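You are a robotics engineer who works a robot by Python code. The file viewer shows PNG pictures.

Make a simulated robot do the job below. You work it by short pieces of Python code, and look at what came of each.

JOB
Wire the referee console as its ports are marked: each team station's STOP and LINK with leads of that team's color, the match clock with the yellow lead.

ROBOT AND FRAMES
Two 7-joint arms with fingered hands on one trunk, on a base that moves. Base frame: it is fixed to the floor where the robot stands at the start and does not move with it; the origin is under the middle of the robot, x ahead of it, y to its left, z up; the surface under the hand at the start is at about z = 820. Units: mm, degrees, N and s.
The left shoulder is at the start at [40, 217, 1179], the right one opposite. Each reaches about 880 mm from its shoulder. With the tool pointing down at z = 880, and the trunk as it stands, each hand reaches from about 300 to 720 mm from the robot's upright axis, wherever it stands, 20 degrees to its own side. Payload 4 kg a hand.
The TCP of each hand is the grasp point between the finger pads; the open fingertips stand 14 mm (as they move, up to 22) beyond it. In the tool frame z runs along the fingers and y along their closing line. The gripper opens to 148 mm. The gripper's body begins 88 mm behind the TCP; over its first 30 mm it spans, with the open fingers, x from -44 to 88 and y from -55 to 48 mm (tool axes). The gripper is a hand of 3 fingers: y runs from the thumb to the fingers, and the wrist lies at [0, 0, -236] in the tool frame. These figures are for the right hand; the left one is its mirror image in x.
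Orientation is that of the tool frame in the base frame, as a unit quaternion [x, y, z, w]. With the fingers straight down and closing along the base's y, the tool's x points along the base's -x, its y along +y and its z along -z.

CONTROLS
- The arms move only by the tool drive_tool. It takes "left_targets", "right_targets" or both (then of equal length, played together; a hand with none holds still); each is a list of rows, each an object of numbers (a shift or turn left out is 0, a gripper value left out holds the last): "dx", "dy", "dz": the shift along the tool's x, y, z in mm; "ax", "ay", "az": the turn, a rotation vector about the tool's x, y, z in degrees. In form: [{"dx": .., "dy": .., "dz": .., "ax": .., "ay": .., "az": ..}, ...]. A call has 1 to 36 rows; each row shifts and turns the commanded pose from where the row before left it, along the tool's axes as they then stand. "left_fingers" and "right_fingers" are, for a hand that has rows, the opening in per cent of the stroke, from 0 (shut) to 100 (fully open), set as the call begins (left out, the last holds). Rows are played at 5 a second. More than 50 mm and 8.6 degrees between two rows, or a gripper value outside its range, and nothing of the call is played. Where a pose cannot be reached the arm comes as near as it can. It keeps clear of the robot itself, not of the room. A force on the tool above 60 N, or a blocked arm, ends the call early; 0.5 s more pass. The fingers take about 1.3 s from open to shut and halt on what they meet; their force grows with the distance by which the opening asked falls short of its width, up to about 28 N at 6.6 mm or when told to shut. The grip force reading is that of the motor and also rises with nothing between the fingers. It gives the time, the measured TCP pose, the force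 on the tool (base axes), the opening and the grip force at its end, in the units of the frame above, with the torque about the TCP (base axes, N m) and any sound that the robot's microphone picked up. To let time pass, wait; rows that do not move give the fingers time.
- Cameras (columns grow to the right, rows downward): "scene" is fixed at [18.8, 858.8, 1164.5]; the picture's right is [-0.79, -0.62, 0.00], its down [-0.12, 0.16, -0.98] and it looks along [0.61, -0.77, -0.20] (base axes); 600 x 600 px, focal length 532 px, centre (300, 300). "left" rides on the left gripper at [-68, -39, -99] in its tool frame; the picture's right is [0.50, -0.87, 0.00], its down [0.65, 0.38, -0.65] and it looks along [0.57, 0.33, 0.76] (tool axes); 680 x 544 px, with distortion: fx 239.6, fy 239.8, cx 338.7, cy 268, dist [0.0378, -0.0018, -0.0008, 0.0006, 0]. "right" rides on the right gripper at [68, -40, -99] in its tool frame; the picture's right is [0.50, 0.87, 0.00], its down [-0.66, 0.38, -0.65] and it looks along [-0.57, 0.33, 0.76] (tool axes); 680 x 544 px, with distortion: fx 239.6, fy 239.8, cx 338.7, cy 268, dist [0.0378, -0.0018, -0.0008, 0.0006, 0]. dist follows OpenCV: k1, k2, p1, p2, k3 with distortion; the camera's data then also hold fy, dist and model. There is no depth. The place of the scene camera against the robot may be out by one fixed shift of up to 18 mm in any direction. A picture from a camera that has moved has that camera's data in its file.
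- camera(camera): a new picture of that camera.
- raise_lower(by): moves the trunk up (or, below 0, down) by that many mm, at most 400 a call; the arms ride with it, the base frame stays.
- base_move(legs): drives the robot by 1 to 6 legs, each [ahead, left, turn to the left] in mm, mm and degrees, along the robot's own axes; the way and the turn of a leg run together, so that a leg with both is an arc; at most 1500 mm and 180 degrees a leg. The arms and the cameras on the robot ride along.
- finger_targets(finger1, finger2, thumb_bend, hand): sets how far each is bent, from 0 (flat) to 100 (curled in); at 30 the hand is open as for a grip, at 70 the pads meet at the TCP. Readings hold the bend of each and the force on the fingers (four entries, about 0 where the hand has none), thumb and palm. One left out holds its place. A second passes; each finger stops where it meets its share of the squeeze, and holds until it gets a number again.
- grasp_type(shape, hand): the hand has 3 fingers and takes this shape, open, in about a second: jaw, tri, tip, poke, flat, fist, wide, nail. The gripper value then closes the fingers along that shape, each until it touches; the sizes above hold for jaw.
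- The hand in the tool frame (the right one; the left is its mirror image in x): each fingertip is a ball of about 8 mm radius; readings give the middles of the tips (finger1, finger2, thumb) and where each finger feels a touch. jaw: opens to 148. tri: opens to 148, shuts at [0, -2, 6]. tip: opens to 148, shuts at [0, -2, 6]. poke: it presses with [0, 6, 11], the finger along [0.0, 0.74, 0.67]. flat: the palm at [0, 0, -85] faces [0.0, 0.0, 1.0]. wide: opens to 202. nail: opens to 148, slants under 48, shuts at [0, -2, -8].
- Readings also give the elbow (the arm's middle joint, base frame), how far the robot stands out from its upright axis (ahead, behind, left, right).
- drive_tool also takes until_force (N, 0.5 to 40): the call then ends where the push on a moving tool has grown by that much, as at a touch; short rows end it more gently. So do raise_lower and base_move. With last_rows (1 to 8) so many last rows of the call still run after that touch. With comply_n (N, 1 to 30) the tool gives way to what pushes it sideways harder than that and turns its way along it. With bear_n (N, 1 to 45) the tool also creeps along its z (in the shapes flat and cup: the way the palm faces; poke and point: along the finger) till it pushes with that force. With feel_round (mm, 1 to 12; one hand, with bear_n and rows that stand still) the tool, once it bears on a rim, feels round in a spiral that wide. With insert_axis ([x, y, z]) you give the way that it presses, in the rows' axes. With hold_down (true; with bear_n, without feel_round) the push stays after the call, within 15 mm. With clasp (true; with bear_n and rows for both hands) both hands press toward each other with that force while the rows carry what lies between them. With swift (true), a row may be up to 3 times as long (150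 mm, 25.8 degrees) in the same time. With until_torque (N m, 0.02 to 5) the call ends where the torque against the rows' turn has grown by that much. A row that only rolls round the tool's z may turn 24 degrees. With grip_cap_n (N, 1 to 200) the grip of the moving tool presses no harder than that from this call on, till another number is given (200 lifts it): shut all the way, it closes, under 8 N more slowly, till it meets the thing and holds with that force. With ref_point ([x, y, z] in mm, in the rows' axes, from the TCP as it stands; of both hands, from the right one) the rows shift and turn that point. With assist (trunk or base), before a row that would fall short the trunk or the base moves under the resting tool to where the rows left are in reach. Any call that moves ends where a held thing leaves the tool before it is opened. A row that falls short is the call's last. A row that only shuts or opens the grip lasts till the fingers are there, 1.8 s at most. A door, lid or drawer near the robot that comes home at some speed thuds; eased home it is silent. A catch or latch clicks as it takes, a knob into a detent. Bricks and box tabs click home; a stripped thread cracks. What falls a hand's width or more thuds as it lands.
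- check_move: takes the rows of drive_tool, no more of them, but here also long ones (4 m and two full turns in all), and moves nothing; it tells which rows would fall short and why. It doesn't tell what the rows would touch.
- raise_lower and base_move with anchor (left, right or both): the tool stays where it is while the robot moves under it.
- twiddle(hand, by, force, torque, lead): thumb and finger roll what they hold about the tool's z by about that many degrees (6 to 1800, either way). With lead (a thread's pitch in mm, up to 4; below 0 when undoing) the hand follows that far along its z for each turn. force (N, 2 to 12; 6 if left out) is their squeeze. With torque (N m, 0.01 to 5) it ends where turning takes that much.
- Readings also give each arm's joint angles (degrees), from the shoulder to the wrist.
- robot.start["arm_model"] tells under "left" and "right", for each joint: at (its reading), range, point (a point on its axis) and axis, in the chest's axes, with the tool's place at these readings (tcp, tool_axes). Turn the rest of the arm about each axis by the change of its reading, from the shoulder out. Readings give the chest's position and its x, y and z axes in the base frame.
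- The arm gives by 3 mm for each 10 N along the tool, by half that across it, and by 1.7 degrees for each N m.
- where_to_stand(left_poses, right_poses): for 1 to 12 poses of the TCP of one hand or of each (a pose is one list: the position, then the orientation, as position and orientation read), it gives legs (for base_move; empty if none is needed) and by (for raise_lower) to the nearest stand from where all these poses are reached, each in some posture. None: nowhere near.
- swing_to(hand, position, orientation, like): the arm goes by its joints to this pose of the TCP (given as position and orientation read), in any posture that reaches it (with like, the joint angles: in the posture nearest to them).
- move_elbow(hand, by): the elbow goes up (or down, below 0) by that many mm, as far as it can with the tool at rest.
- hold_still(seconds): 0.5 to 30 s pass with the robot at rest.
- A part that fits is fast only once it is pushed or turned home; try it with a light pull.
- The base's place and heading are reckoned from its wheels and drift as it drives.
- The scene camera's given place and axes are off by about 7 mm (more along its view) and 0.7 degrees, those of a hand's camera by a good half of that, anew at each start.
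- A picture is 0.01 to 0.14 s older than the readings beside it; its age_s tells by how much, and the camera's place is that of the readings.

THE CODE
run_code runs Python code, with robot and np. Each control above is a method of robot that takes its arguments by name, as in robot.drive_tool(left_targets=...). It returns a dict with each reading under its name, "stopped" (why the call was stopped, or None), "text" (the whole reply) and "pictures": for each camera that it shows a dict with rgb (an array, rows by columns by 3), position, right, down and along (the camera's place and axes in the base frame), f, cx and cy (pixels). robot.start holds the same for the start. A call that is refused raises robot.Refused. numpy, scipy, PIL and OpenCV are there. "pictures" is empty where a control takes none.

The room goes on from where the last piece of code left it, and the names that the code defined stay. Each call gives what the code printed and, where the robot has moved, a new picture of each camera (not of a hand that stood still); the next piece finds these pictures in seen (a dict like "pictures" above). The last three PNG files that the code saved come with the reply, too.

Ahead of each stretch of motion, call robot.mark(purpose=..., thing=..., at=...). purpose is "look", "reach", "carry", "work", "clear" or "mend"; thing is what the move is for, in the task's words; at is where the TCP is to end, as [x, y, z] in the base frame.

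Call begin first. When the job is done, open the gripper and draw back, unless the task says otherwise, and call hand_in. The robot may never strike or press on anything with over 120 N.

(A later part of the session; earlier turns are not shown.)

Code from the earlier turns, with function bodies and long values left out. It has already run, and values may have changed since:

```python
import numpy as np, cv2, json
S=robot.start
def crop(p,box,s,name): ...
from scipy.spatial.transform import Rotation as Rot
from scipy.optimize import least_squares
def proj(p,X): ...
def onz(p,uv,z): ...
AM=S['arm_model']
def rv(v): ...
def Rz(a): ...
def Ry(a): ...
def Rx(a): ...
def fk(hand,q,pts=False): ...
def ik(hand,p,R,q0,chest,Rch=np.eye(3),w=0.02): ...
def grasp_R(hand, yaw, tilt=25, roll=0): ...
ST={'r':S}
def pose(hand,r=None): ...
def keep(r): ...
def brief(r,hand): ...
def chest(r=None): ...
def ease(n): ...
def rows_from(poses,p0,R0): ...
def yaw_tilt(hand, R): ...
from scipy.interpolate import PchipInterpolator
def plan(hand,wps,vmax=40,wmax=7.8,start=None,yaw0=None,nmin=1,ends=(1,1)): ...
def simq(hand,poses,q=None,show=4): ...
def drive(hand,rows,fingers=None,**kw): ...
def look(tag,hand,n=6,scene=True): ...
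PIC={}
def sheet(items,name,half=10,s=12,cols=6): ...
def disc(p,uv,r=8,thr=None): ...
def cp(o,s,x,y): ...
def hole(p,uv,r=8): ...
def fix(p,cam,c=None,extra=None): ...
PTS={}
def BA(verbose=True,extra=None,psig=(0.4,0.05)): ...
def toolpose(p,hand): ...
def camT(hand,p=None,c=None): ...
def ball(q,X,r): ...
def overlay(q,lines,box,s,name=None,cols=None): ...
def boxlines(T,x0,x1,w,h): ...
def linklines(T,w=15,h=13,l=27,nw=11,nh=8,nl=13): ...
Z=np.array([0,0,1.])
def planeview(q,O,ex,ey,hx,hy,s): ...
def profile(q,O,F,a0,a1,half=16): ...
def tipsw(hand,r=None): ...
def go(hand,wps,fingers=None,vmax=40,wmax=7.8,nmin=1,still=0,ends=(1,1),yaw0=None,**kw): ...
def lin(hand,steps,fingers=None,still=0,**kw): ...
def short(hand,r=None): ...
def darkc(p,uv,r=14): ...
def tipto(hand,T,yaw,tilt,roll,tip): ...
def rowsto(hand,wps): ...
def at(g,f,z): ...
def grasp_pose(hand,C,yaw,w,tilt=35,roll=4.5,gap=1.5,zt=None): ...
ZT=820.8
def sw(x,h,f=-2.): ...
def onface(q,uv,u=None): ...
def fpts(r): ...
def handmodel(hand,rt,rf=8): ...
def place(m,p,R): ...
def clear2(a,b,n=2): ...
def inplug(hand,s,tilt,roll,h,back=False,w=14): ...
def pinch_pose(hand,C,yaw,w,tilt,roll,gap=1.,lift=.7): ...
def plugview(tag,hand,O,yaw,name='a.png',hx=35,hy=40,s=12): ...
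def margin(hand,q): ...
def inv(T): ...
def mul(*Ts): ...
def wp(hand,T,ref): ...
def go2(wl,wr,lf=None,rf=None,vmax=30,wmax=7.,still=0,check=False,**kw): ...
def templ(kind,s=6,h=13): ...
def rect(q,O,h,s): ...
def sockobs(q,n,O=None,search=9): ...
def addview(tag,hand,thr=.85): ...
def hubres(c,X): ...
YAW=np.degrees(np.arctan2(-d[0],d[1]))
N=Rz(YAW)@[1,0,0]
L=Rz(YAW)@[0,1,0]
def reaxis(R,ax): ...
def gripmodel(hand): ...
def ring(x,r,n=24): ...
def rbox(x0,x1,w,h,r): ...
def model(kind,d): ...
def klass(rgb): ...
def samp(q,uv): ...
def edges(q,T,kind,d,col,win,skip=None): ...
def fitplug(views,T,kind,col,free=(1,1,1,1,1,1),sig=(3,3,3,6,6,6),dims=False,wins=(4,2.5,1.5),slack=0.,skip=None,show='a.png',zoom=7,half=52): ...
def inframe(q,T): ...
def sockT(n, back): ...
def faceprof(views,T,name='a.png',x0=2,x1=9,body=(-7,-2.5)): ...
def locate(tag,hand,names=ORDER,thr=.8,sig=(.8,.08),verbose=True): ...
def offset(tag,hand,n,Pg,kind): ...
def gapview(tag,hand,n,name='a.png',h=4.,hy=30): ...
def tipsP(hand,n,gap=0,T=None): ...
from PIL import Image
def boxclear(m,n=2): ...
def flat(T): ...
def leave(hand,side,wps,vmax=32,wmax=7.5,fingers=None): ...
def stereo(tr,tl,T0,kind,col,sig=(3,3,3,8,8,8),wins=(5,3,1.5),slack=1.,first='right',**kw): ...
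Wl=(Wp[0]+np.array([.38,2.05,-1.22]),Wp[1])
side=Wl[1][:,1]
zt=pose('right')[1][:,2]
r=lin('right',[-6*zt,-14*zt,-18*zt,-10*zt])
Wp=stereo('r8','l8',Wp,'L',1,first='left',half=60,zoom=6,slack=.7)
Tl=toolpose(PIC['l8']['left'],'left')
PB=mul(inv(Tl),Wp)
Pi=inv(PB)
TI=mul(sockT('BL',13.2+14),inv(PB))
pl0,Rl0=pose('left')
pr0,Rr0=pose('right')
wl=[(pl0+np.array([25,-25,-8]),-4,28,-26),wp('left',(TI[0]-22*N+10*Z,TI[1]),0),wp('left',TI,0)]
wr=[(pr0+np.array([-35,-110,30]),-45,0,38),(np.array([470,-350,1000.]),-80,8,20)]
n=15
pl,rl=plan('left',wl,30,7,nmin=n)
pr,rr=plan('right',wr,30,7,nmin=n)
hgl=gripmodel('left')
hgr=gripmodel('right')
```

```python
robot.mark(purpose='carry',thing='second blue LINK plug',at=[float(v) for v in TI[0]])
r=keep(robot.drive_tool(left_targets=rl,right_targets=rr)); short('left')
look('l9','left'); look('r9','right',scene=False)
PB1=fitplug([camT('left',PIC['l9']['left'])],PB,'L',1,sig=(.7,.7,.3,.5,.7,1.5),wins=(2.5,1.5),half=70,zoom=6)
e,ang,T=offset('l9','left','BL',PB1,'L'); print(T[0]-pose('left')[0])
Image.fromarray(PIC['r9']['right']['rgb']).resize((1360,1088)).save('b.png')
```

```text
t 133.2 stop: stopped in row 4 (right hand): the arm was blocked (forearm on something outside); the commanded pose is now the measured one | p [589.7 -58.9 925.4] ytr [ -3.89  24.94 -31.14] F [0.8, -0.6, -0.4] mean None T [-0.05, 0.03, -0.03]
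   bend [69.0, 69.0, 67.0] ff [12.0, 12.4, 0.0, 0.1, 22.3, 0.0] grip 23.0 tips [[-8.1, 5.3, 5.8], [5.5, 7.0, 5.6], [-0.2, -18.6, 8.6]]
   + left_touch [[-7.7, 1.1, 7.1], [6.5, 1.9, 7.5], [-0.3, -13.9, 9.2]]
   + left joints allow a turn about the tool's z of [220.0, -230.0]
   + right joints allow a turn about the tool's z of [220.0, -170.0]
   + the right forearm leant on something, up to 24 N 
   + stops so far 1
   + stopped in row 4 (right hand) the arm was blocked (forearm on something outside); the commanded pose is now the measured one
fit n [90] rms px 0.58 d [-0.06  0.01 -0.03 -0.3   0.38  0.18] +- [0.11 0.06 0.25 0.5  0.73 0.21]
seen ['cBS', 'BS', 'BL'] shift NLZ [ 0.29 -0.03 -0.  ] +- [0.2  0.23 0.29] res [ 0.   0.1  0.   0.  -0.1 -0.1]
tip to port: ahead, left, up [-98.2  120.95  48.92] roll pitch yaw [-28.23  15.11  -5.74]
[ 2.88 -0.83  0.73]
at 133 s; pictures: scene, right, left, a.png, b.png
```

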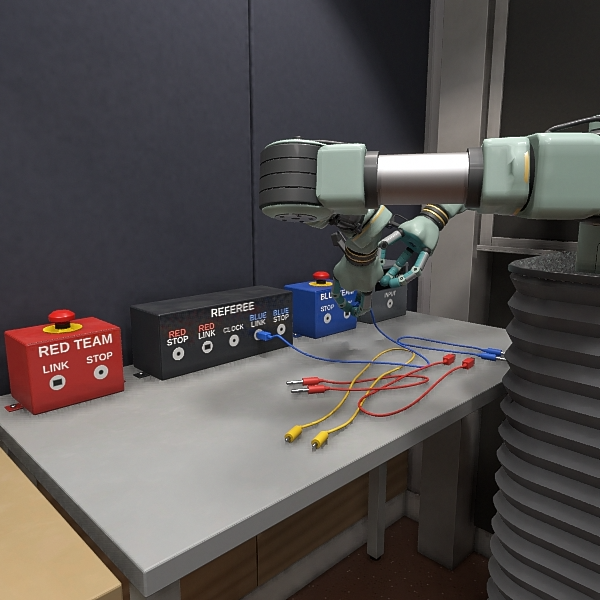

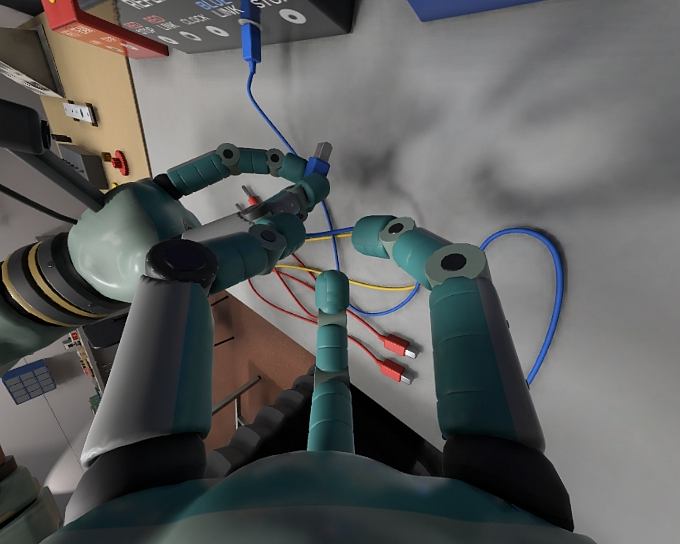

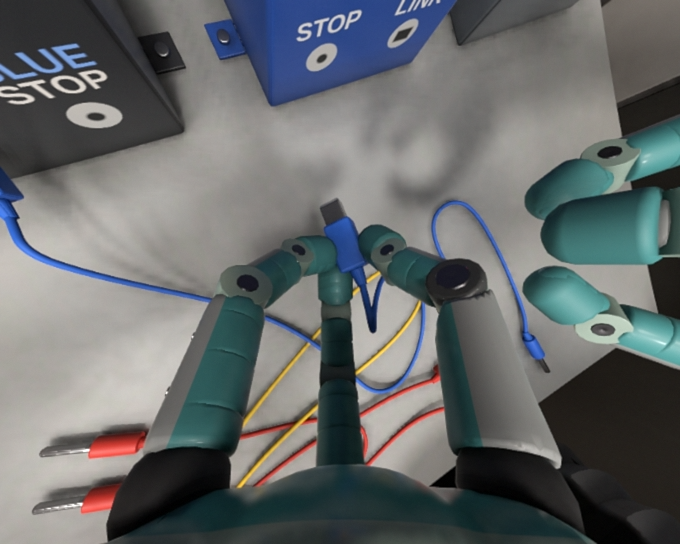

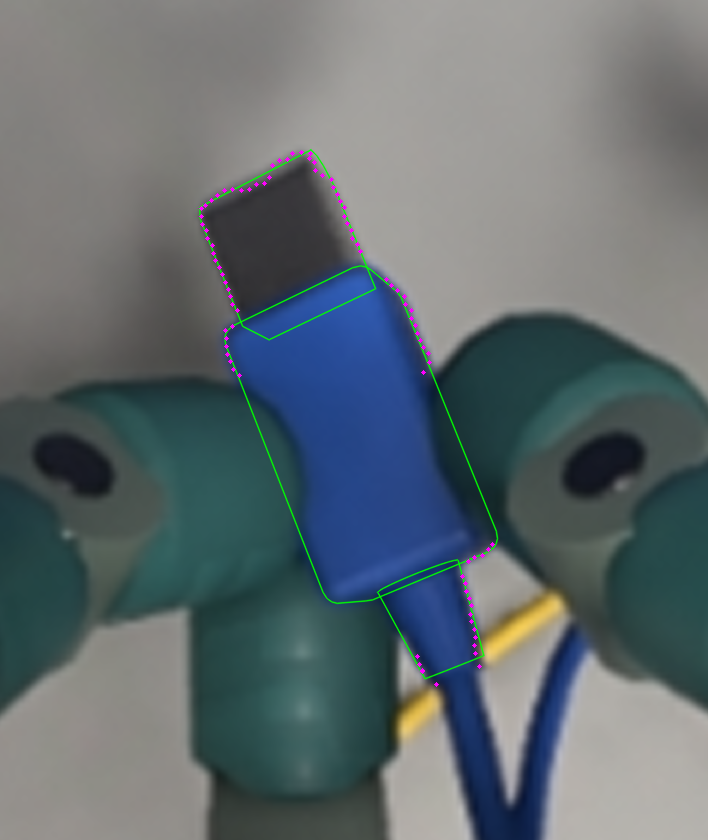

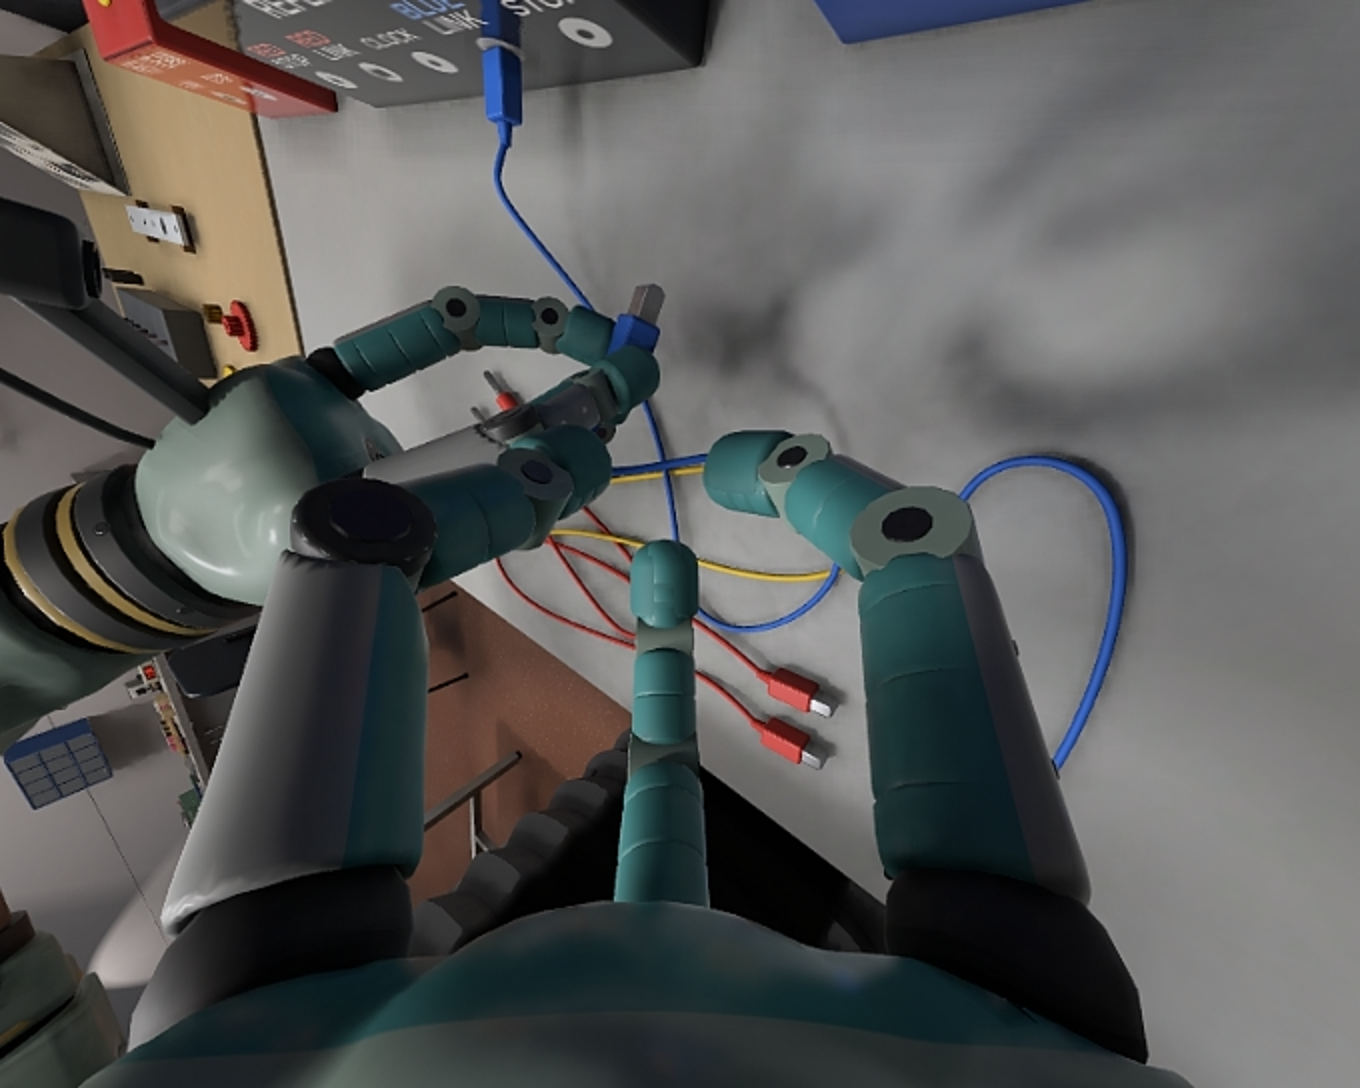

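```python
print(ST['r']['text'])
Image.fromarray(PIC['l9']['scene']['rgb']).resize((1200,1200),Image.LANCZOS).save('a.png')
Image.fromarray(S['pictures']['scene']['rgb']).resize((1200,1200),Image.LANCZOS).save('b.png')
Image.fromarray(S['pictures']['right']['rgb']).resize((1360,1088),Image.LANCZOS).save('c.png')
qs_=fix(PIC['l9']['scene'],'scene'); print(proj(qs_,np.array(ST['r']['right_elbow']))*2)
```

```text
time: 133.2
left_position: [589.7, -58.9, 925.4]
left_orientation: [-0.026, 0.942, -0.269, 0.199]
left_ft_force: [0.8, -0.6, -0.4]
left_torque: [-0.05, 0.03, -0.03]
left_width: 11.8
left_grasp_force: 23.0
left_shape: fingers
left_bend: [69.0, 69.0, 67.0]
left_finger forces: [12.0, 12.4, 0.0, 0.1, 22.3, 0.0]
left_fingertips: [[-8.1, 5.3, 5.8], [5.5, 7.0, 5.6], [-0.2, -18.6, 8.6]]
left_touch: [[-7.7, 1.1, 7.1], [6.5, 1.9, 7.5], [-0.3, -13.9, 9.2]]
left_joint angles: [90.9, 40.3, -103.6, 115.0, -136.6, 54.3, -4.4]
left_elbow: [435.9, 322.4, 1170.8]
right_position: [558.5, -137.8, 980.1]
right_orientation: [0.89, -0.279, 0.081, -0.352]
right_ft_force: [-0.2, -1.3, 0.4]
right_torque: [-0.05, 0.0, 0.01]
right_width: 24.3
right_grasp_force: 0.0
right_shape: fingers
right_bend: [63.0, 63.0, 62.0]
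right_finger forces: [0.1, 0.0, 0.0, 0.0, 0.0, 0.0]
right_fingertips: [[18.2, 9.2, 5.1], [-17.7, 9.6, 6.2], [-0.4, -24.9, 6.5]]
right_joint angles: [84.3, 36.7, -85.4, 109.3, -114.0, 58.9, -5.4]
right_elbow: [326.0, -511.1, 1144.6]
left joints allow a turn about the tool's z of: [220.0, -230.0]
right joints allow a turn about the tool's z of: [220.0, -170.0]
the right forearm leant on something, up to 24 N
trunk travel left (down, up): [-345.0, 160.0]
robot x, y, heading: [39.2, -60.7, -8.1]
stands out: [601.0, 276.0, 501.0, 474.0]
chest position: [42.6, -55.2, 1173.7]
chest axes: [[0.99, -0.1412, -0.0043], [0.1412, 0.99, -0.0011], [0.0045, 0.0004, 1.0]]
stops so far: 1
stopped in row 4 (right hand): the arm was blocked (forearm on something outside); the commanded pose is now the measured one
[[1110.77  394.16]]
at 133 s; pictures: a.png, b.png, c.png
```

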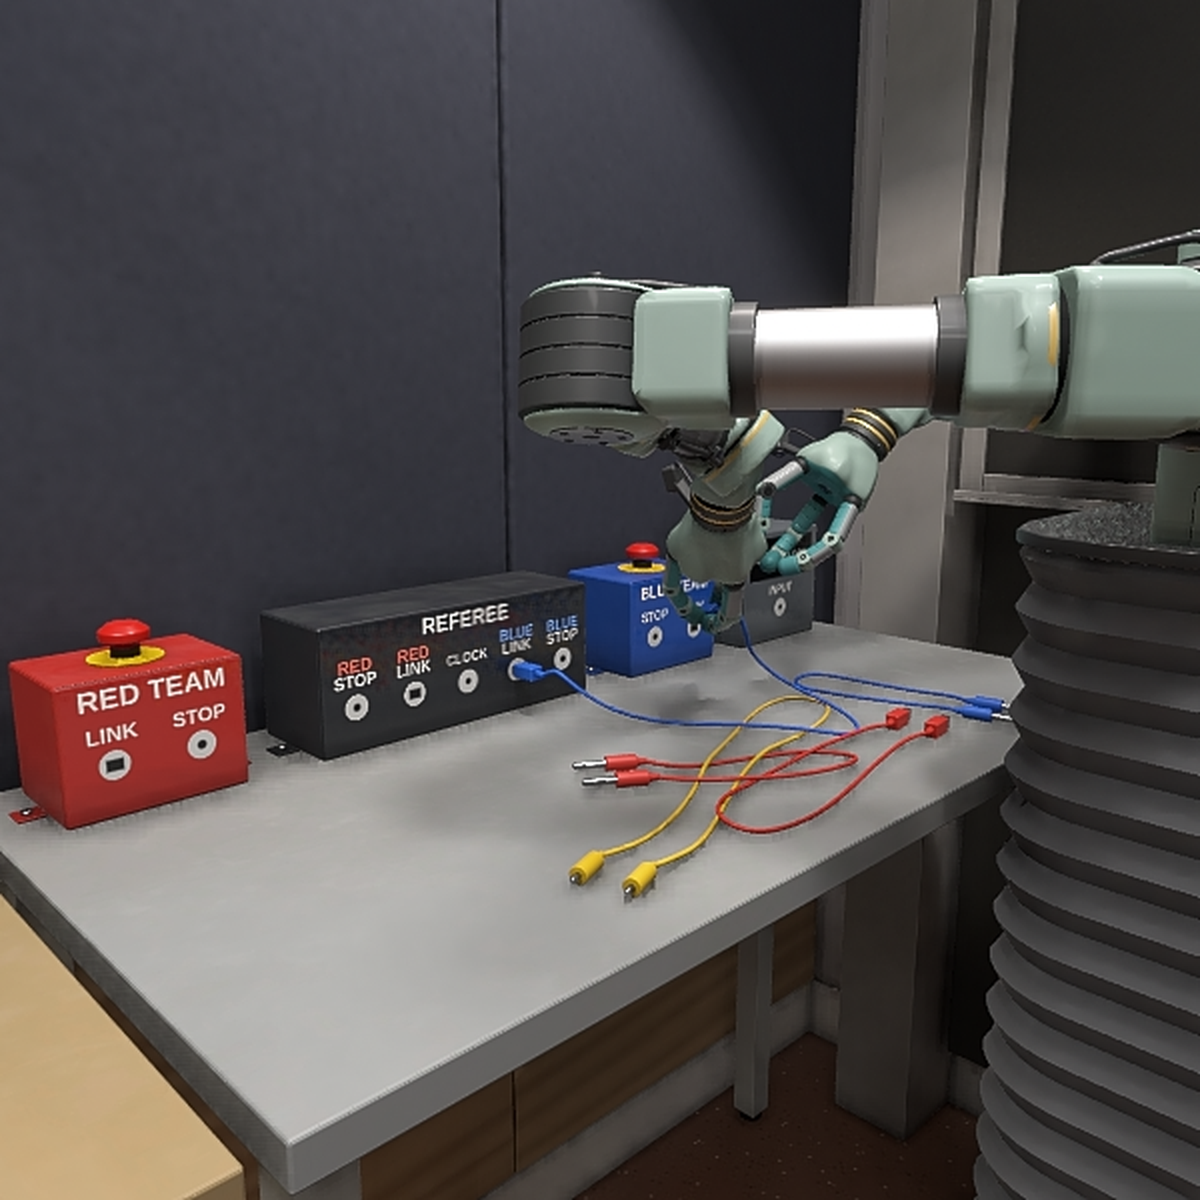

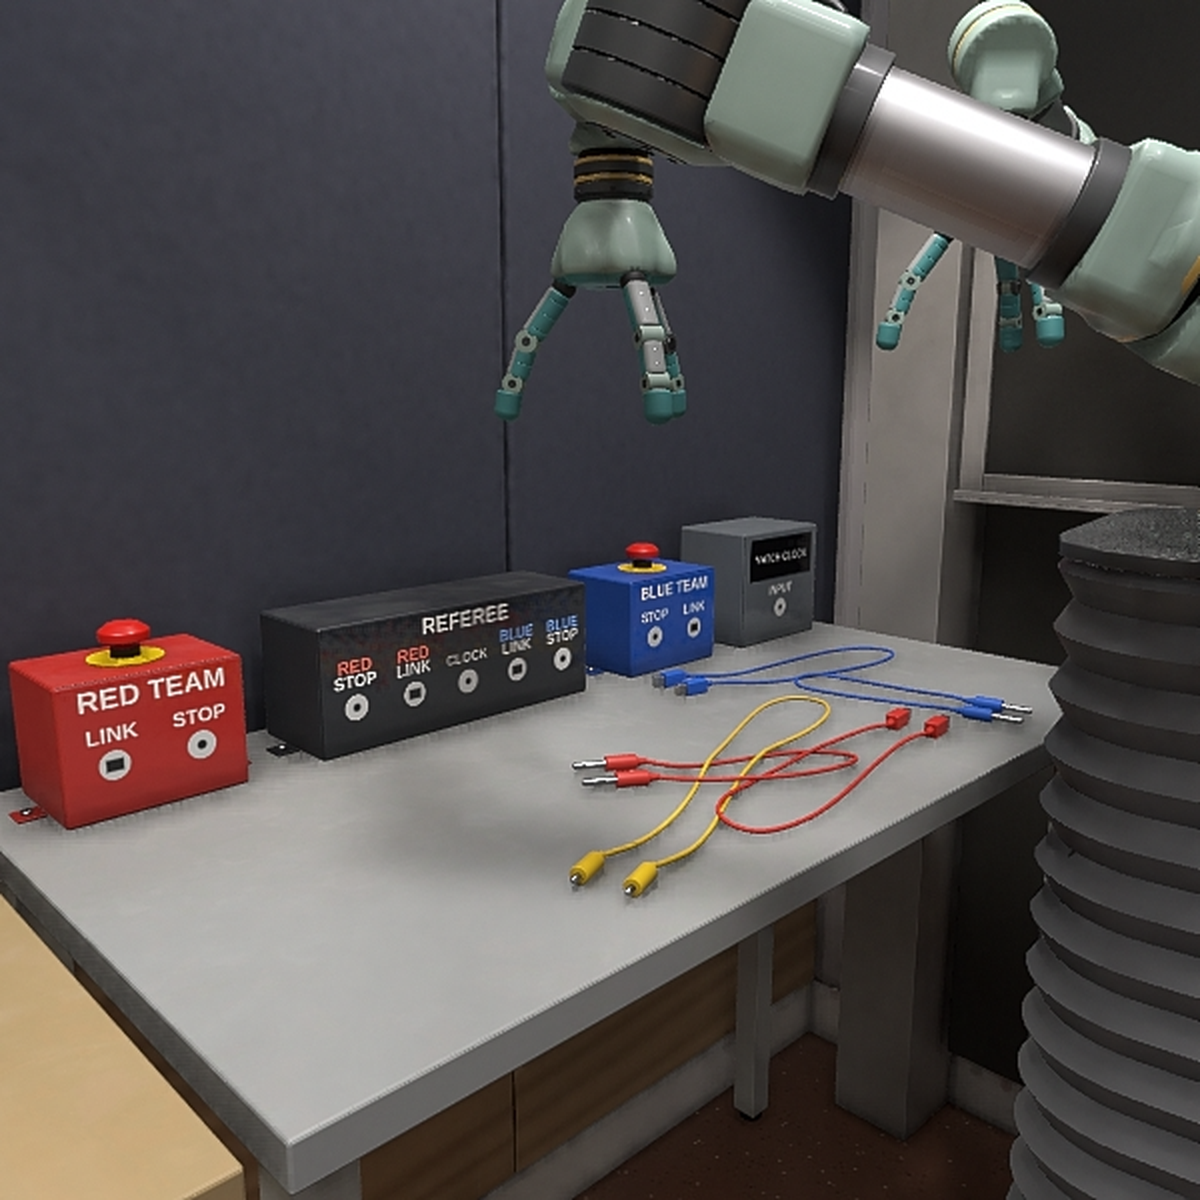

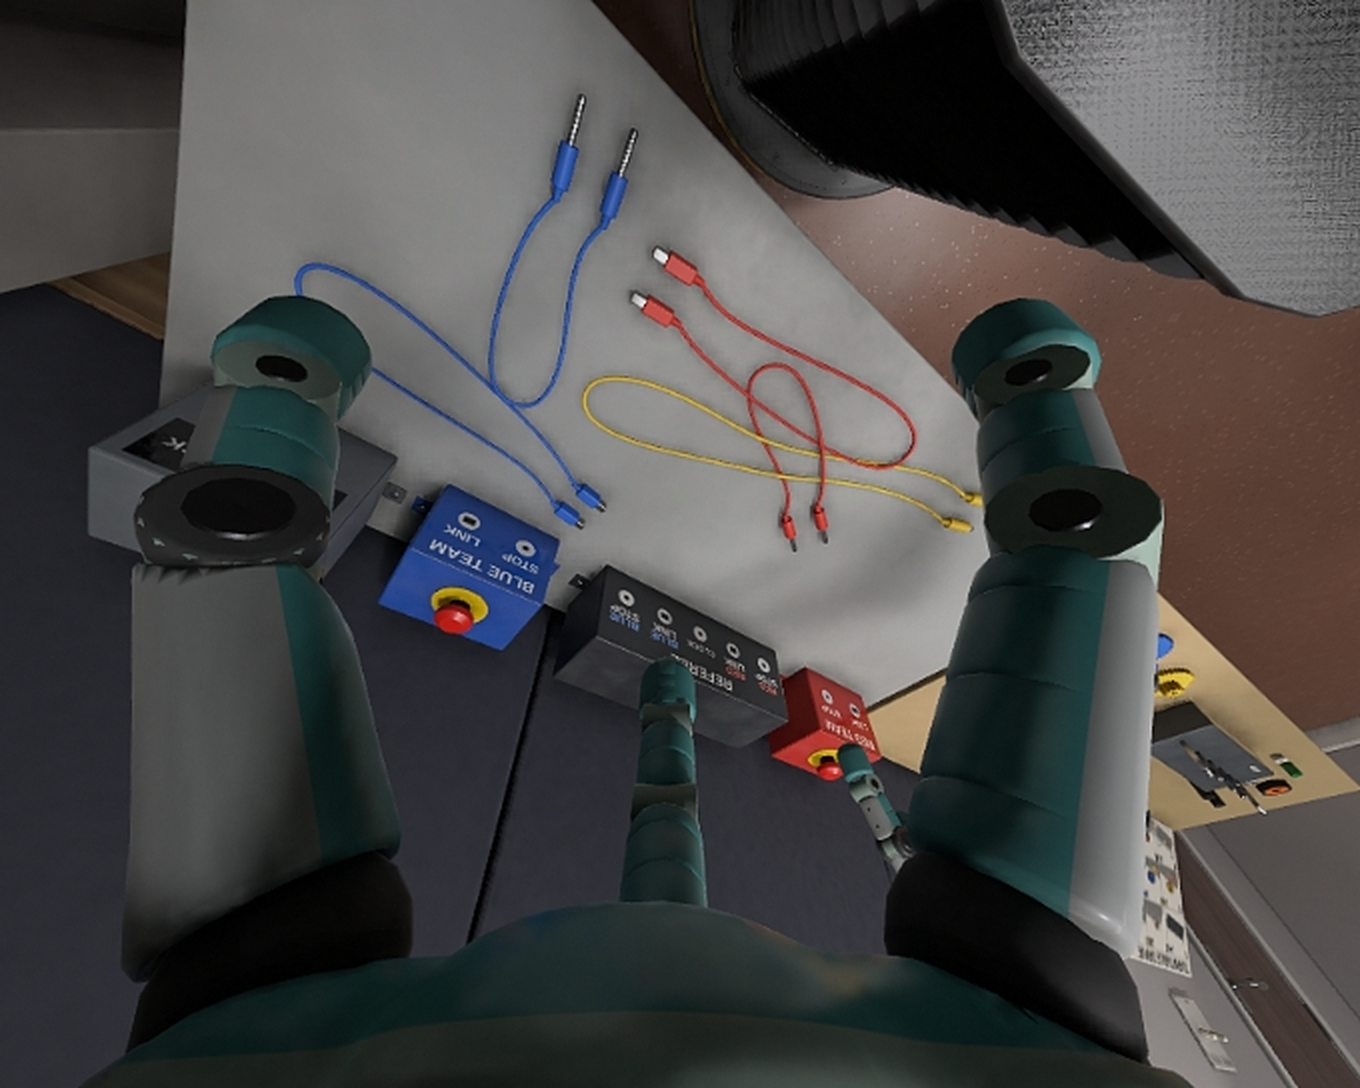

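```python
for nm_,uv_,z in(('pillar near',(905,1138),0),('pillar far',(835,1100),0),('pillar/wall',(950,1105),0),('skirt',(980,1123),0),('corner',(812,1030),0),('skirt2',(835,1042),0),('table far R',(830,622),ZT),('table R edge',(1060,665),ZT)):
    X_=onz(qs_,np.array(uv_)/2,z); X_=np.ravel(X_); print(nm_,X_.round(),(X_@np.array([N,L]).T).round())
print(np.array(ST['r']['right_elbow'])@np.array([N,L]).T, np.array([39.2,-60.7,0])@np.array([N,L]).T)
crop(S['pictures']['scene'],(380,0,600,600),3,'a.png')
print(AM['right'])
```

```text
pillar near [ 537. -585.    0.] [ 611. -507.]
pillar far [ 663. -600.    0.] [ 738. -505.]
pillar/wall [ 510. -705.    0.] [ 600. -630.]
skirt [ 457. -692.    0.] [ 545. -624.]
corner [ 783. -752.    0.] [ 876. -640.]
skirt2 [ 734. -744.    0.] [ 827. -639.]
table far R [ 671. -515.  821.] [ 734. -420.]
table R edge [ 345. -472.  821.] [ 405. -421.]
[ 391.66 -462.71] [ 46.99 -54.89]
{'at': [117.87, 34.46, -73.37, 113.06, -107.54, 138.69, 125.11], 'range': [[-66.0, 170.0], [-23.0, 147.0], [-147.0, 147.0], [2.0, 144.0], [-164.0, 164.0], [-164.0, 164.0], [-172.0, 172.0]], 'point': [[34.7, -146.5, 1.0], [34.7, -216.6, 1.0], [114.4, -278.7, 43.6], [310.6, -399.6, 158.2], [337.5, -321.6, 202.9], [343.4, -142.5, 262.5], [343.8, -142.3, 207.5]], 'axis': [[0.0, -1.0, -0.0001], [0.4714, 0.0001, -0.8819], [0.7271, -0.5659, 0.3886], [-0.5945, -0.236, 0.7687], [0.0311, 0.9485, 0.3152], [-0.4927, 0.7104, -0.5025], [0.0077, 0.002, -1.0]], 'slides': [False, False, False, False, False, False, False], 'tcp': [345.2, -142.0, 26.8], 'tool_axes': [[-1.0, 0.0022, -0.0077], [0.0022, 1.0, 0.002], [0.0077, 0.002, -1.0]]}
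at 133 s; pictures: a.png
```

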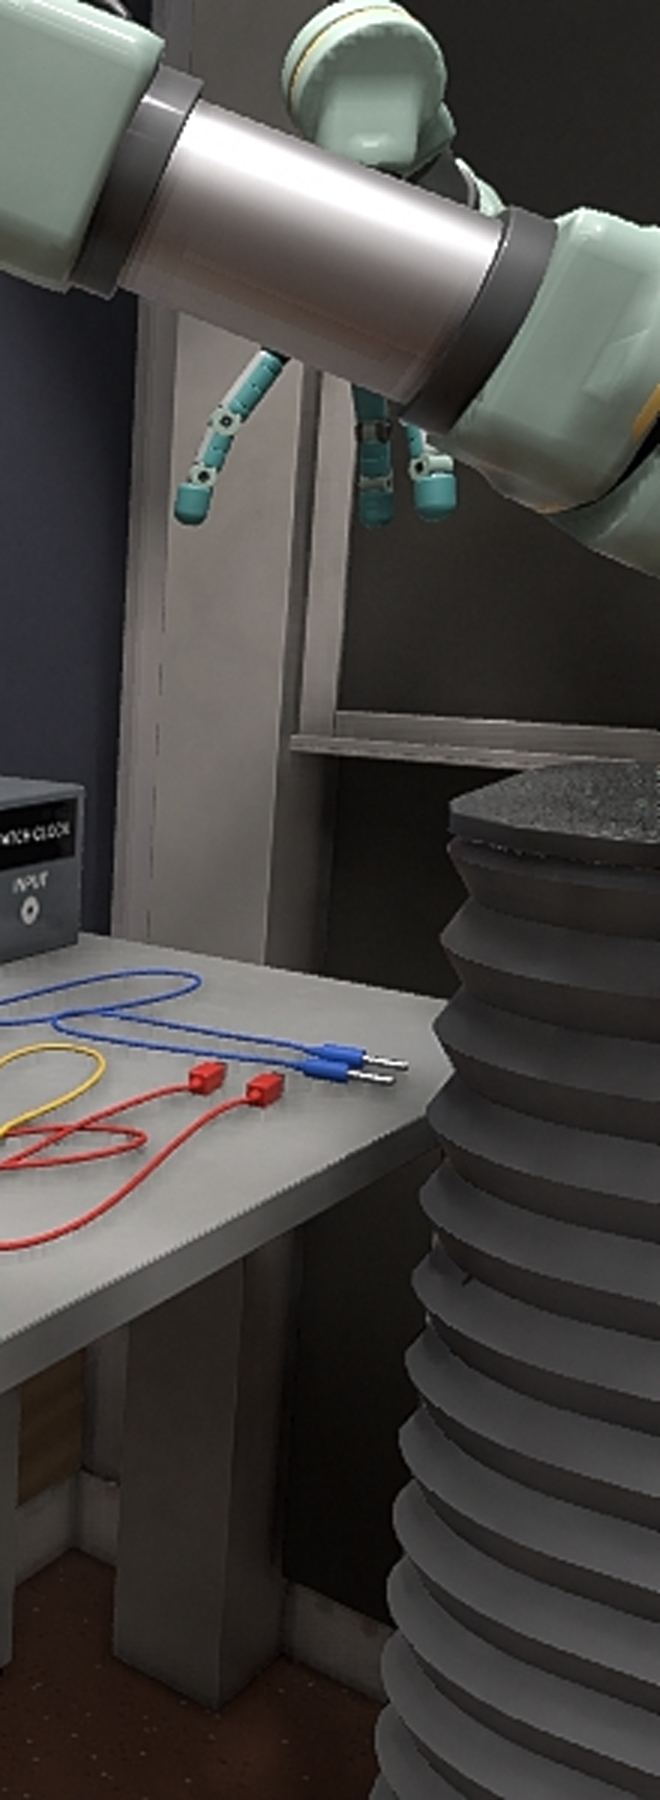

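```python
def elbow(hand,q,c,Rch):
    p,T,P_=fk(hand,q,True); P_=[c+Rch@x for x in P_]; s,e,w=P_[1],P_[3],P_[5]
    a=(w-s)/np.linalg.norm(w-s); o=(e-s)-((e-s)@a)*a; h=np.cross(a,Z); h/=np.linalg.norm(h); up=np.cross(h,a)
    sg=1 if hand=='right' else -1
    return e@np.array([N,L,Z]).T,np.degrees(np.arctan2(o@up,sg*o@h)),w@np.array([N,L,Z]).T
def simel(hand,poses,q,c,Rch):
    out=[]
    for p,R in poses:
        q,e=ik(hand,p,R,q,c,Rch); out.append((q,e,*elbow(hand,q,c,Rch)))
    return out
def interp(A,B,n):
    d=Rot.from_matrix(A[1].T@B[1]).as_rotvec(); return [(A[0]+(B[0]-A[0])*t,A[1]@rv(d*t)) for t in np.linspace(0,1,n+1)[1:]]
for hand in('right','left'):
    prev=None
    for tag,P_ in [('S',{'r':S})]+list(PIC.items()):
        r=P_.get('r')
        if r is None: continue
        q=np.array(r[hand+'_joint angles']); c_,R_=chest(r)
        if prev is not None and np.abs(q-prev[0]).max()<6: continue
        e,sw_,w=elbow(hand,q,c_,R_); pr_=None
        if prev is not None:
            A_=(c_+R_@fk(hand,prev[0])[0],R_@fk(hand,prev[0])[1]); pr_=round(simel(hand,interp(A_,pose(hand,r),8),prev[0],c_,R_)[-1][3])
        print(hand,tag,r['time'],q.round(),'elbow',e.round(),'swivel',round(sw_),'pred',pr_,'wrist',w.round()); prev=(q,)
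```

```text
right S 0.0 [ 118.   34.  -73.  113. -108.  139.  125.] elbow [ 367. -355. 1335.] swivel -5 pred None wrist [ 366.  -96. 1439.]
right a1 9.0 [ 104.   43. -104.  104. -110.   74.  -89.] elbow [ 365. -316. 1239.] swivel 10 pred 133 wrist [ 534.  -96. 1209.]
right a2 11.9 [  82.   41.  -96.   80.  -86.   58. -158.] elbow [ 377. -306. 1136.] swivel 6 pred 5 wrist [ 606. -156. 1078.]
right a3 13.4 [  80.   42.  -97.   84.  -94.   47. -152.] elbow [ 371. -310. 1124.] swivel 7 pred 6 wrist [ 588. -149. 1053.]
right a5 17.7 [  79.   44.  -98.   91.  -99.   45. -144.] elbow [ 362. -321. 1123.] swivel 7 pred 7 wrist [ 563. -143. 1046.]
right a7 24.5 [  79.   40.  -95.   80.  -89.   52. -157.] elbow [ 376. -303. 1119.] swivel 6 pred 6 wrist [ 600. -151. 1050.]
right a12 36.6 [  79.   25. -100.  101. -156.   71.  -49.] elbow [ 422. -216. 1108.] swivel 4 pred -2 wrist [ 509.   41. 1040.]
right a14 42.6 [  81.   30. -100.   94. -139.   57.  -68.] elbow [ 413. -243. 1121.] swivel 6 pred 6 wrist [ 550.  -10. 1051.]
right b1 45.2 [  85.   16. -104.   68. -104.   70. -112.] elbow [ 445. -158. 1143.] swivel 11 pred 9 wrist [ 631.   37. 1070.]
right b3 52.6 [  78.   26.  -86.   99. -116.   54.   -8.] elbow [ 417. -224. 1111.] swivel -6 pred -10 wrist [ 532.   31. 1106.]
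right b7 66.5 [  98.   41. -102.   86.  -98.   76. -132.] elbow [ 378. -306. 1212.] swivel 9 pred 8 wrist [ 598. -136. 1185.]
right r1 115.1 [  97.   19. -100.   81. -103.   75. -113.] elbow [ 435. -361. 1213.] swivel 10 pred 10 wrist [ 597. -135. 1185.]
right r2 117.1 [  86.    4. -105.   55. -105.   66. -139.] elbow [ 449. -261. 1142.] swivel 13 pred 12 wrist [ 641.  -70. 1073.]
right r5 123.7 [  80.   27.  -87.   99. -115.   54.   -8.] elbow [ 417. -405. 1115.] swivel -5 pred -10 wrist [ 532. -150. 1108.]
right l9 133.2 [  84.   37.  -85.  109. -114.   59.   -5.] elbow [ 391. -462. 1147.] swivel -4 pred -4 wrist [ 506. -208. 1157.]
left S 0.0 [ 117.   33.  -97.   84. -112.  124.  -81.] elbow [ 275.  428. 1322.] swivel 7 pred None wrist [ 489.  258. 1380.]
left b3 52.6 [  65.   54.  -69.  124. -129.   60.  -24.] elbow [ 308.  627. 1089.] swivel -11 pred -12 wrist [ 444.  385. 1124.]
left b5 58.1 [  62.   46.  -71.  116. -135.   58.  -24.] elbow [ 336.  591. 1061.] swivel -13 pred -13 wrist [ 474.  349. 1086.]
left b7 66.5 [  85.   23. -106.   98. -162.   72.  -15.] elbow [ 435.  460. 1137.] swivel 11 pred 3 wrist [ 522.  209. 1051.]
left b10 73.3 [  84.   21. -104.   90. -156.   67.  -20.] elbow [ 436.  448. 1133.] swivel 10 pred 10 wrist [ 552.  208. 1050.]
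left b16 87.2 [  84.   24. -106.   98. -162.   72.  -16.] elbow [ 433.  464. 1134.] swivel 10 pred 10 wrist [ 523.  213. 1049.]
left s2 94.0 [  88.   16. -112.   94. -160.   79.    7.] elbow [ 448.  416. 1154.] swivel 16 pred 8 wrist [ 525.  169. 1048.]
left s5 99.7 [  92.   16. -117.   93. -155.   72.  -12.] elbow [ 449.  419. 1178.] swivel 23 pred 23 wrist [ 536.  185. 1053.]
left s9 109.5 [  94.   60. -100.  127. -120.   43.  -14.] elbow [ 297.  648. 1184.] swivel 6 pred 6 wrist [ 431.  406. 1152.]
left r6 125.4 [  91.   47. -102.  118. -127.   49.  -10.] elbow [ 358.  414. 1171.] swivel 8 pred 9 wrist [ 472.  164. 1120.]
left l9 133.2 [  91.   40. -104.  115. -137.   54.   -4.] elbow [ 385.  379. 1172.] swivel 9 pred 9 wrist [ 482.  124. 1111.]
at 133 s; pictures: none, as the robot has not moved
```

```python
def swivel(hand,q,dz,c,Rch):
    p,T=fk(hand,q); z0=fk(hand,q,True)[2][3][2]; lo,hi=np.array(AM[hand]['range']).T
    for k in np.linspace(0,1,9)[1:]:
        def f(x):
            a,T2,P_=fk(hand,x,True); return np.r_[a-p,300*Rot.from_matrix(T2@T.T).as_rotvec(),.3*(P_[3][2]-z0-k*dz)]
        q=least_squares(f,q,bounds=(lo,hi)).x
    return q
def rR(hand,yaw,tilt,roll=0):   # two-pad pinch: rear finger and thumb on the plug's sides, front finger above it
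    return grasp_R(hand,yaw,tilt,roll)@Rz(-30 if hand=='right' else 30)
for hand in('right','left'):
    sx=1 if hand=='right' else -1
    print(hand,(rR(hand,0,0)@np.array([[sx*.866,.5,0],[-sx*.866,.5,0],[0,-1,0],[sx*68,-40,0]]).T).T)
c,Rch=chest(); qr=np.array(ST['r']['right_joint angles'])
park=(np.array([490,-335,1000.]),grasp_R('right',-70,0,5))
seq=[('park',park),('hov',(np.array([380,-240,900.]),rR('right',-179,38))),('pick',(np.array([362,-240,838.]),rR('right',-179,38))),('mid',(np.array([480,-220,920.]),rR('right',-90,38))),('BS',(PTS['BS']-22*N+5*Z,rR('right',YAW,38))),
     ('mid',(np.array([500,-180,930.]),rR('right',-90,30))),('pick2',(np.array([362,-190,838.]),rR('right',-179,38))),('mid',(np.array([500,-120,920.]),rR('right',-90,38))),('cBS',(PTS['cBS']-22*N+5*Z,rR('right',YAW,38)))]
for dz in(130,180,-150):
    q=swivel('right',qr,dz,c,Rch); print('dz',dz,q.round(),elbow('right',q,c,Rch)); A_=pose('right')
    for nm_,B_ in seq:
        o=simel('right',interp(A_,B_,8),q,c,Rch); q=o[-1][0]; A_=B_
        print('  ',nm_,q.round(),'err',round(max(x[1] for x in o),1),'min v',round(min(x[2][1] for x in o)),'elbow',o[-1][2].round(),round(o[-1][3]),'wrist',o[-1][4].round())
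```

```text
right [[ 1.   -0.    0.  ]
 [-0.5  -0.87  0.  ]
 [-0.5   0.87  0.  ]
 [38.89 68.64  0.  ]]
left [[  1.     0.     0.  ]
 [ -0.5    0.87   0.  ]
 [ -0.5   -0.87   0.  ]
 [ 38.89 -68.64   0.  ]]
dz 130 [ 111.   31. -124.  109.  -91.   24.    6.] (array([ 392.41, -433.55, 1276.52]), np.float64(28.58349588064437), array([ 505.56, -207.78, 1156.99]))
   park [ 131.   33. -141.  108.  -81.   64.    7.] err 0.0 min v -452 elbow [ 336. -450. 1365.] 41 wrist [ 512. -276. 1235.]
   hov [ 112.   10. -146.   94.  -55.   83.   68.] err 0.0 min v -423 elbow [ 428. -314. 1287.] 55 wrist [ 552. -165. 1086.]
   pick [ 105.   10. -147.   94.  -57.   75.   73.] err 0.0 min v -315 elbow [ 440. -315. 1242.] 54 wrist [ 534. -167. 1024.]
   mid [ 119.  -14. -146.   95.  -87.   82.   19.] err 0.0 min v -283 elbow [ 401. -162. 1324.] 67 wrist [ 486.  -10. 1106.]
   BS [ 106.   -9. -147.   78. -121.   41.  -23.] err 0.0 min v -198 elbow [ 435. -198. 1251.] 60 wrist [ 561.  -43. 1056.]
   mid [ 118.  -11. -138.   90.  -88.   85.   15.] err 0.0 min v -187 elbow [ 409. -181. 1319.] 58 wrist [ 504.    5. 1134.]
   pick2 [ 101.    7. -139.   92.  -61.   78.   80.] err 0.0 min v -295 elbow [ 445. -295. 1223.] 46 wrist [ 528. -118. 1024.]
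   mid [ 112.  -23. -138.   75.  -91.   99.    9.] err 0.0 min v -257 elbow [ 397. -107. 1278.] 59 wrist [ 492.   92. 1106.]
   cBS [  90.  -22. -126.   46. -122.   62.  -53.] err 0.0 min v -109 elbow [ 414. -109. 1160.] 35 wrist [ 561.  104. 1055.]
dz 180 [ 120.   24. -139.  109.  -67.    9.   -5.] (array([ 389.52, -397.16, 1326.5 ]), np.float64(43.57744862187803), array([ 505.55, -207.79, 1156.98]))
   park [ 134.   29. -147.  108.  -74.   58.    5.] err 0.0 min v -432 elbow [ 334. -432. 1383.] 47 wrist [ 512. -276. 1235.]
   hov [ 112.    9. -147.   94.  -54.   83.   67.] err 0.0 min v -406 elbow [ 428. -312. 1289.] 56 wrist [ 552. -165. 1086.]
   pick [ 105.   10. -147.   94.  -57.   75.   73.] err 0.0 min v -315 elbow [ 440. -315. 1242.] 54 wrist [ 534. -167. 1024.]
   mid [ 119.  -14. -146.   95.  -87.   82.   19.] err 0.0 min v -283 elbow [ 401. -162. 1324.] 67 wrist [ 486.  -10. 1106.]
   BS [ 106.   -9. -147.   78. -121.   41.  -23.] err 0.0 min v -198 elbow [ 435. -198. 1251.] 60 wrist [ 561.  -43. 1056.]
   mid [ 118.  -11. -138.   90.  -88.   85.   15.] err 0.0 min v -187 elbow [ 409. -181. 1319.] 58 wrist [ 504.    5. 1134.]
   pick2 [ 101.    7. -139.   92.  -61.   78.   80.] err 0.0 min v -295 elbow [ 445. -295. 1223.] 46 wrist [ 528. -118. 1024.]
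   mid [ 112.  -23. -138.   75.  -91.   99.    9.] err 0.0 min v -257 elbow [ 397. -107. 1278.] 59 wrist [ 492.   92. 1106.]
   cBS [  90.  -22. -126.   46. -122.   62.  -53.] err 0.0 min v -109 elbow [ 414. -109. 1160.] 35 wrist [ 561.  104. 1055.]
dz -150 [  55.   24.  -41.  109. -145.  103.  -32.] (array([ 375.41, -395.95,  996.55]), np.float64(-44.66004423253289), array([ 505.51, -207.8 , 1156.95]))
   park [  78.   41.  -60.  108. -150.  140.  -20.] err 0.0 min v -490 elbow [ 369. -490. 1128.] -22 wrist [ 512. -276. 1235.]
   hov [  68.   25.  -72.   94. -149.  164.   52.] err 0.0 min v -475 elbow [ 402. -399. 1054.] -19 wrist [ 552. -165. 1086.]
   pick [  59.   26.  -71.   94. -153.  159.   54.] err 0.0 min v -400 elbow [ 380. -400. 1008.] -22 wrist [ 534. -167. 1024.]
   mid [  94.    5. -108.   95. -149.  142.   -5.] err 0.0 min v -378 elbow [ 449. -274. 1189.] 16 wrist [ 486.  -10. 1106.]
   BS [  85.    7. -105.   78. -153.   77.  -56.] err 0.0 min v -285 elbow [ 447. -285. 1136.] 11 wrist [ 561.  -43. 1056.]
   mid [  93.    4. -102.   90. -145.  137.   -5.] err 0.0 min v -278 elbow [ 449. -263. 1190.] 12 wrist [ 504.    5. 1134.]
   pick2 [  59.   19.  -71.   92. -152.  157.   60.] err 0.0 min v -360 elbow [ 391. -360. 1000.] -25 wrist [ 528. -118. 1024.]
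   mid [  94.  -11. -109.   75. -144.  140.   -8.] err 0.0 min v -331 elbow [ 436. -170. 1187.] 18 wrist [ 492.   92. 1106.]
   cBS [  82.  -18. -104.   46. -147.   75.  -63.] err 0.0 min v -154 elbow [ 417. -127. 1119.] 8 wrist [ 561.  104. 1055.]
at 133 s; pictures: none, as the robot has not moved
```

```python
def uvz(u,v,z): return u*N+v*L+z*Z
def toU(X): return np.array(X)@np.array([N,L,Z]).T
def wplan(hand,wps,n,start=None):
    """wps: (wrist position, R); smooth in wrist place and turn"""
    p0,R0=start or pose(hand); W=np.array([p0-236*R0[:,2]]+[w[0] for w in wps]); Rs=[R0]+[w[1] for w in wps]
    from scipy.spatial.transform import RotationSpline
    cost=[max(np.linalg.norm((W[i+1]+236*Rs[i+1][:,2])-(W[i]+236*Rs[i][:,2]))/35,np.degrees(Rot.from_matrix(Rs[i].T@Rs[i+1]).magnitude())/7) for i in range(len(wps))]
    s=np.r_[0,np.cumsum(cost)]; w=np.ones(n); w[0]=w[-1]=.55; t=np.cumsum(w)/w.sum()*s[-1]
    f=PchipInterpolator(s,W); g=RotationSpline(s,Rot.from_matrix(np.array(Rs)))
    poses=[(a+236*R_[:,2],R_) for a,R_ in zip(f(t),g(t).as_matrix())]
    return poses,rows_from(poses,p0,R0)
def rowmax(rows): return round(max(np.linalg.norm([r.get(k,0) for k in('dx','dy','dz')]) for r in rows),1),round(max(np.linalg.norm([r.get(k,0) for k in('ax','ay','az')]) for r in rows),1)
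def elmin(hand,poses):
    o=simel(hand,poses,np.array(ST['r'][hand+'_joint angles']),*chest()); return [round(x[2][1]) for x in o],o[-1][0].round(),round(max(x[1] for x in o),1),round(min(margin(hand,x[0]) for x in o))
n=20
pr,rr=wplan('right',[(uvz(570,-195,1225),grasp_R('right',-80,0,8)),(uvz(590,-205,1240),rR('right',-179,36))],n)
print(rowmax(rr),elmin('right',pr),toU(pr[-1][0]))
pl0,Rl0=pose('left')
wl=[(pl0+np.array([20,-25,-8]),-5,32,-21),wp('left',(TI[0]-22*N+10*Z,TI[1]),0),wp('left',TI,0)]
pl,rl=plan('left',wl,30,7,nmin=n-7); pl=[(pl0,Rl0)]*7+pl; rl=rows_from(pl,pl0,Rl0)
print([clear2(place(hgl,*a),place(hgr,*b),1)[0][1] for a,b in zip(pl,pr)],[boxclear(place(hgr,*b),1)[0][0] for b in pr])
print(robot.check_move(left_targets=rl,right_targets=rr)['text'][:300])
```

```text
(np.float64(19.1), np.float64(7.2)) ([-458, -452, -447, -442, -436, -431, -427, -423, -420, -418, -416, -414, -412, -410, -410, -409, -409, -410, -412, -413], array([ 108.,   28., -108.,   86.,  -99.,  137.,   56.]), np.float64(0.0), 27) [ 452.88 -226.02 1049.07]
[29.6, 50.2, 71.3, 91.8, 106.7, 120.5, 132.2, 138.5, 141.0, 142.3, 141.9, 132.3, 119.0, 100.2, 80.7, 61.9, 46.1, 34.0, 36.1, 40.8] [138.1, 125.1, 113.7, 105.6, 100.7, 99.2, 100.9, 100.8, 101.9, 104.6, 110.9, 120.0, 131.0, 143.6, 157.7, 172.8, 185.6, 194.2, 203.7, 209.2]
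every row is in reach
left fingertips at the last pose, as now bent (base frame): [[666.0, -192.0, 872.0], [656.0, -190.0, 863.0], [659.0, -216.0, 866.0]]
right fingertips at the last pose, as now bent (base frame): [[399.0, -286.0, 1056.0], [424.0, -268.0, 1037.0], [426.0, -307.0, 1036.0]]
at 133 s; pictures: scene
```

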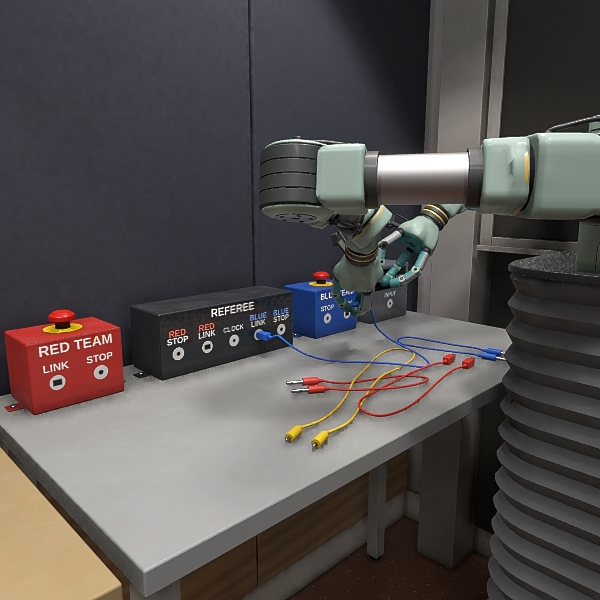

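```python
pr,rr=wplan('right',[(uvz(575,-195,1235),grasp_R('right',-80,0,8)),(uvz(595,-210,1255),rR('right',-179,36))],n)
print(rowmax(rr),elmin('right',pr))
robot.mark(purpose='carry',thing='second blue LINK plug',at=[float(v) for v in TI[0]])
r=keep(robot.drive_tool(left_targets=rl,right_targets=rr)); short('left'); print(toU(r['right_elbow']),r['stands out'])
look('l10','left'); look('r10','right',scene=False)
PB1=fitplug([camT('left',PIC['l10']['left'])],PB,'L',1,sig=(.7,.7,.3,.5,.7,1.5),wins=(2.5,1.5),half=70,zoom=6)
e,ang,T=offset('l10','left','BL',PB1,'L'); print(T[0]-pose('left')[0])
```

```text
(np.float64(19.8), np.float64(7.2)) ([-458, -452, -446, -440, -434, -429, -424, -420, -417, -415, -412, -410, -409, -407, -407, -406, -407, -408, -409, -410], array([ 110.,   27., -110.,   84.,  -99.,  139.,   52.]), np.float64(0.0), 25)
t 138.5 stop: None | p [ 654.5 -197.3  872.3] ytr [-7.35 42.1  -4.42] F [0.3, -0.9, 1.0] mean None T [0.0, -0.01, 0.02]
   bend [69.0, 70.0, 67.0] ff [11.9, 12.6, 0.0, 0.1, 22.3, 0.1] grip 23.5 tips [[-8.1, 5.3, 5.8], [5.5, 7.0, 5.6], [-0.2, -18.6, 8.6]]
   + left_touch [[-6.5, 1.7, 6.7], [4.5, 2.1, 6.9], [0.2, -16.0, 8.5]]
   + left joints allow a turn about the tool's z of [200.0, -190.0]
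   + right joints allow a turn about the tool's z of [130.0, -220.0]
   + the right forearm leant on something, up to 5 N 
   + stops so far 1
[ 402.7  -417.62 1282.1 ] [656.0, 276.0, 283.0, 440.0]
fit n [77] rms px 0.73 d [ 0.22  0.65 -0.18  7.13  0.09  1.32] +- [0.13 0.09 0.32 1.01 0.65 0.18]
seen ['cBS', 'BS', 'BL'] shift NLZ [ 1.07 -1.2   0.49] +- [0.21 0.18 0.33] res [ 0.1 -0.  -0.1  0.1  0.1 -0.2]
tip to port: ahead, left, up [-13.28  -0.46   0.19] roll pitch yaw [7.12 0.31 1.22]
[ 1.76 -0.45 -0.34]
at 139 s; pictures: scene, right, left, a.png
```

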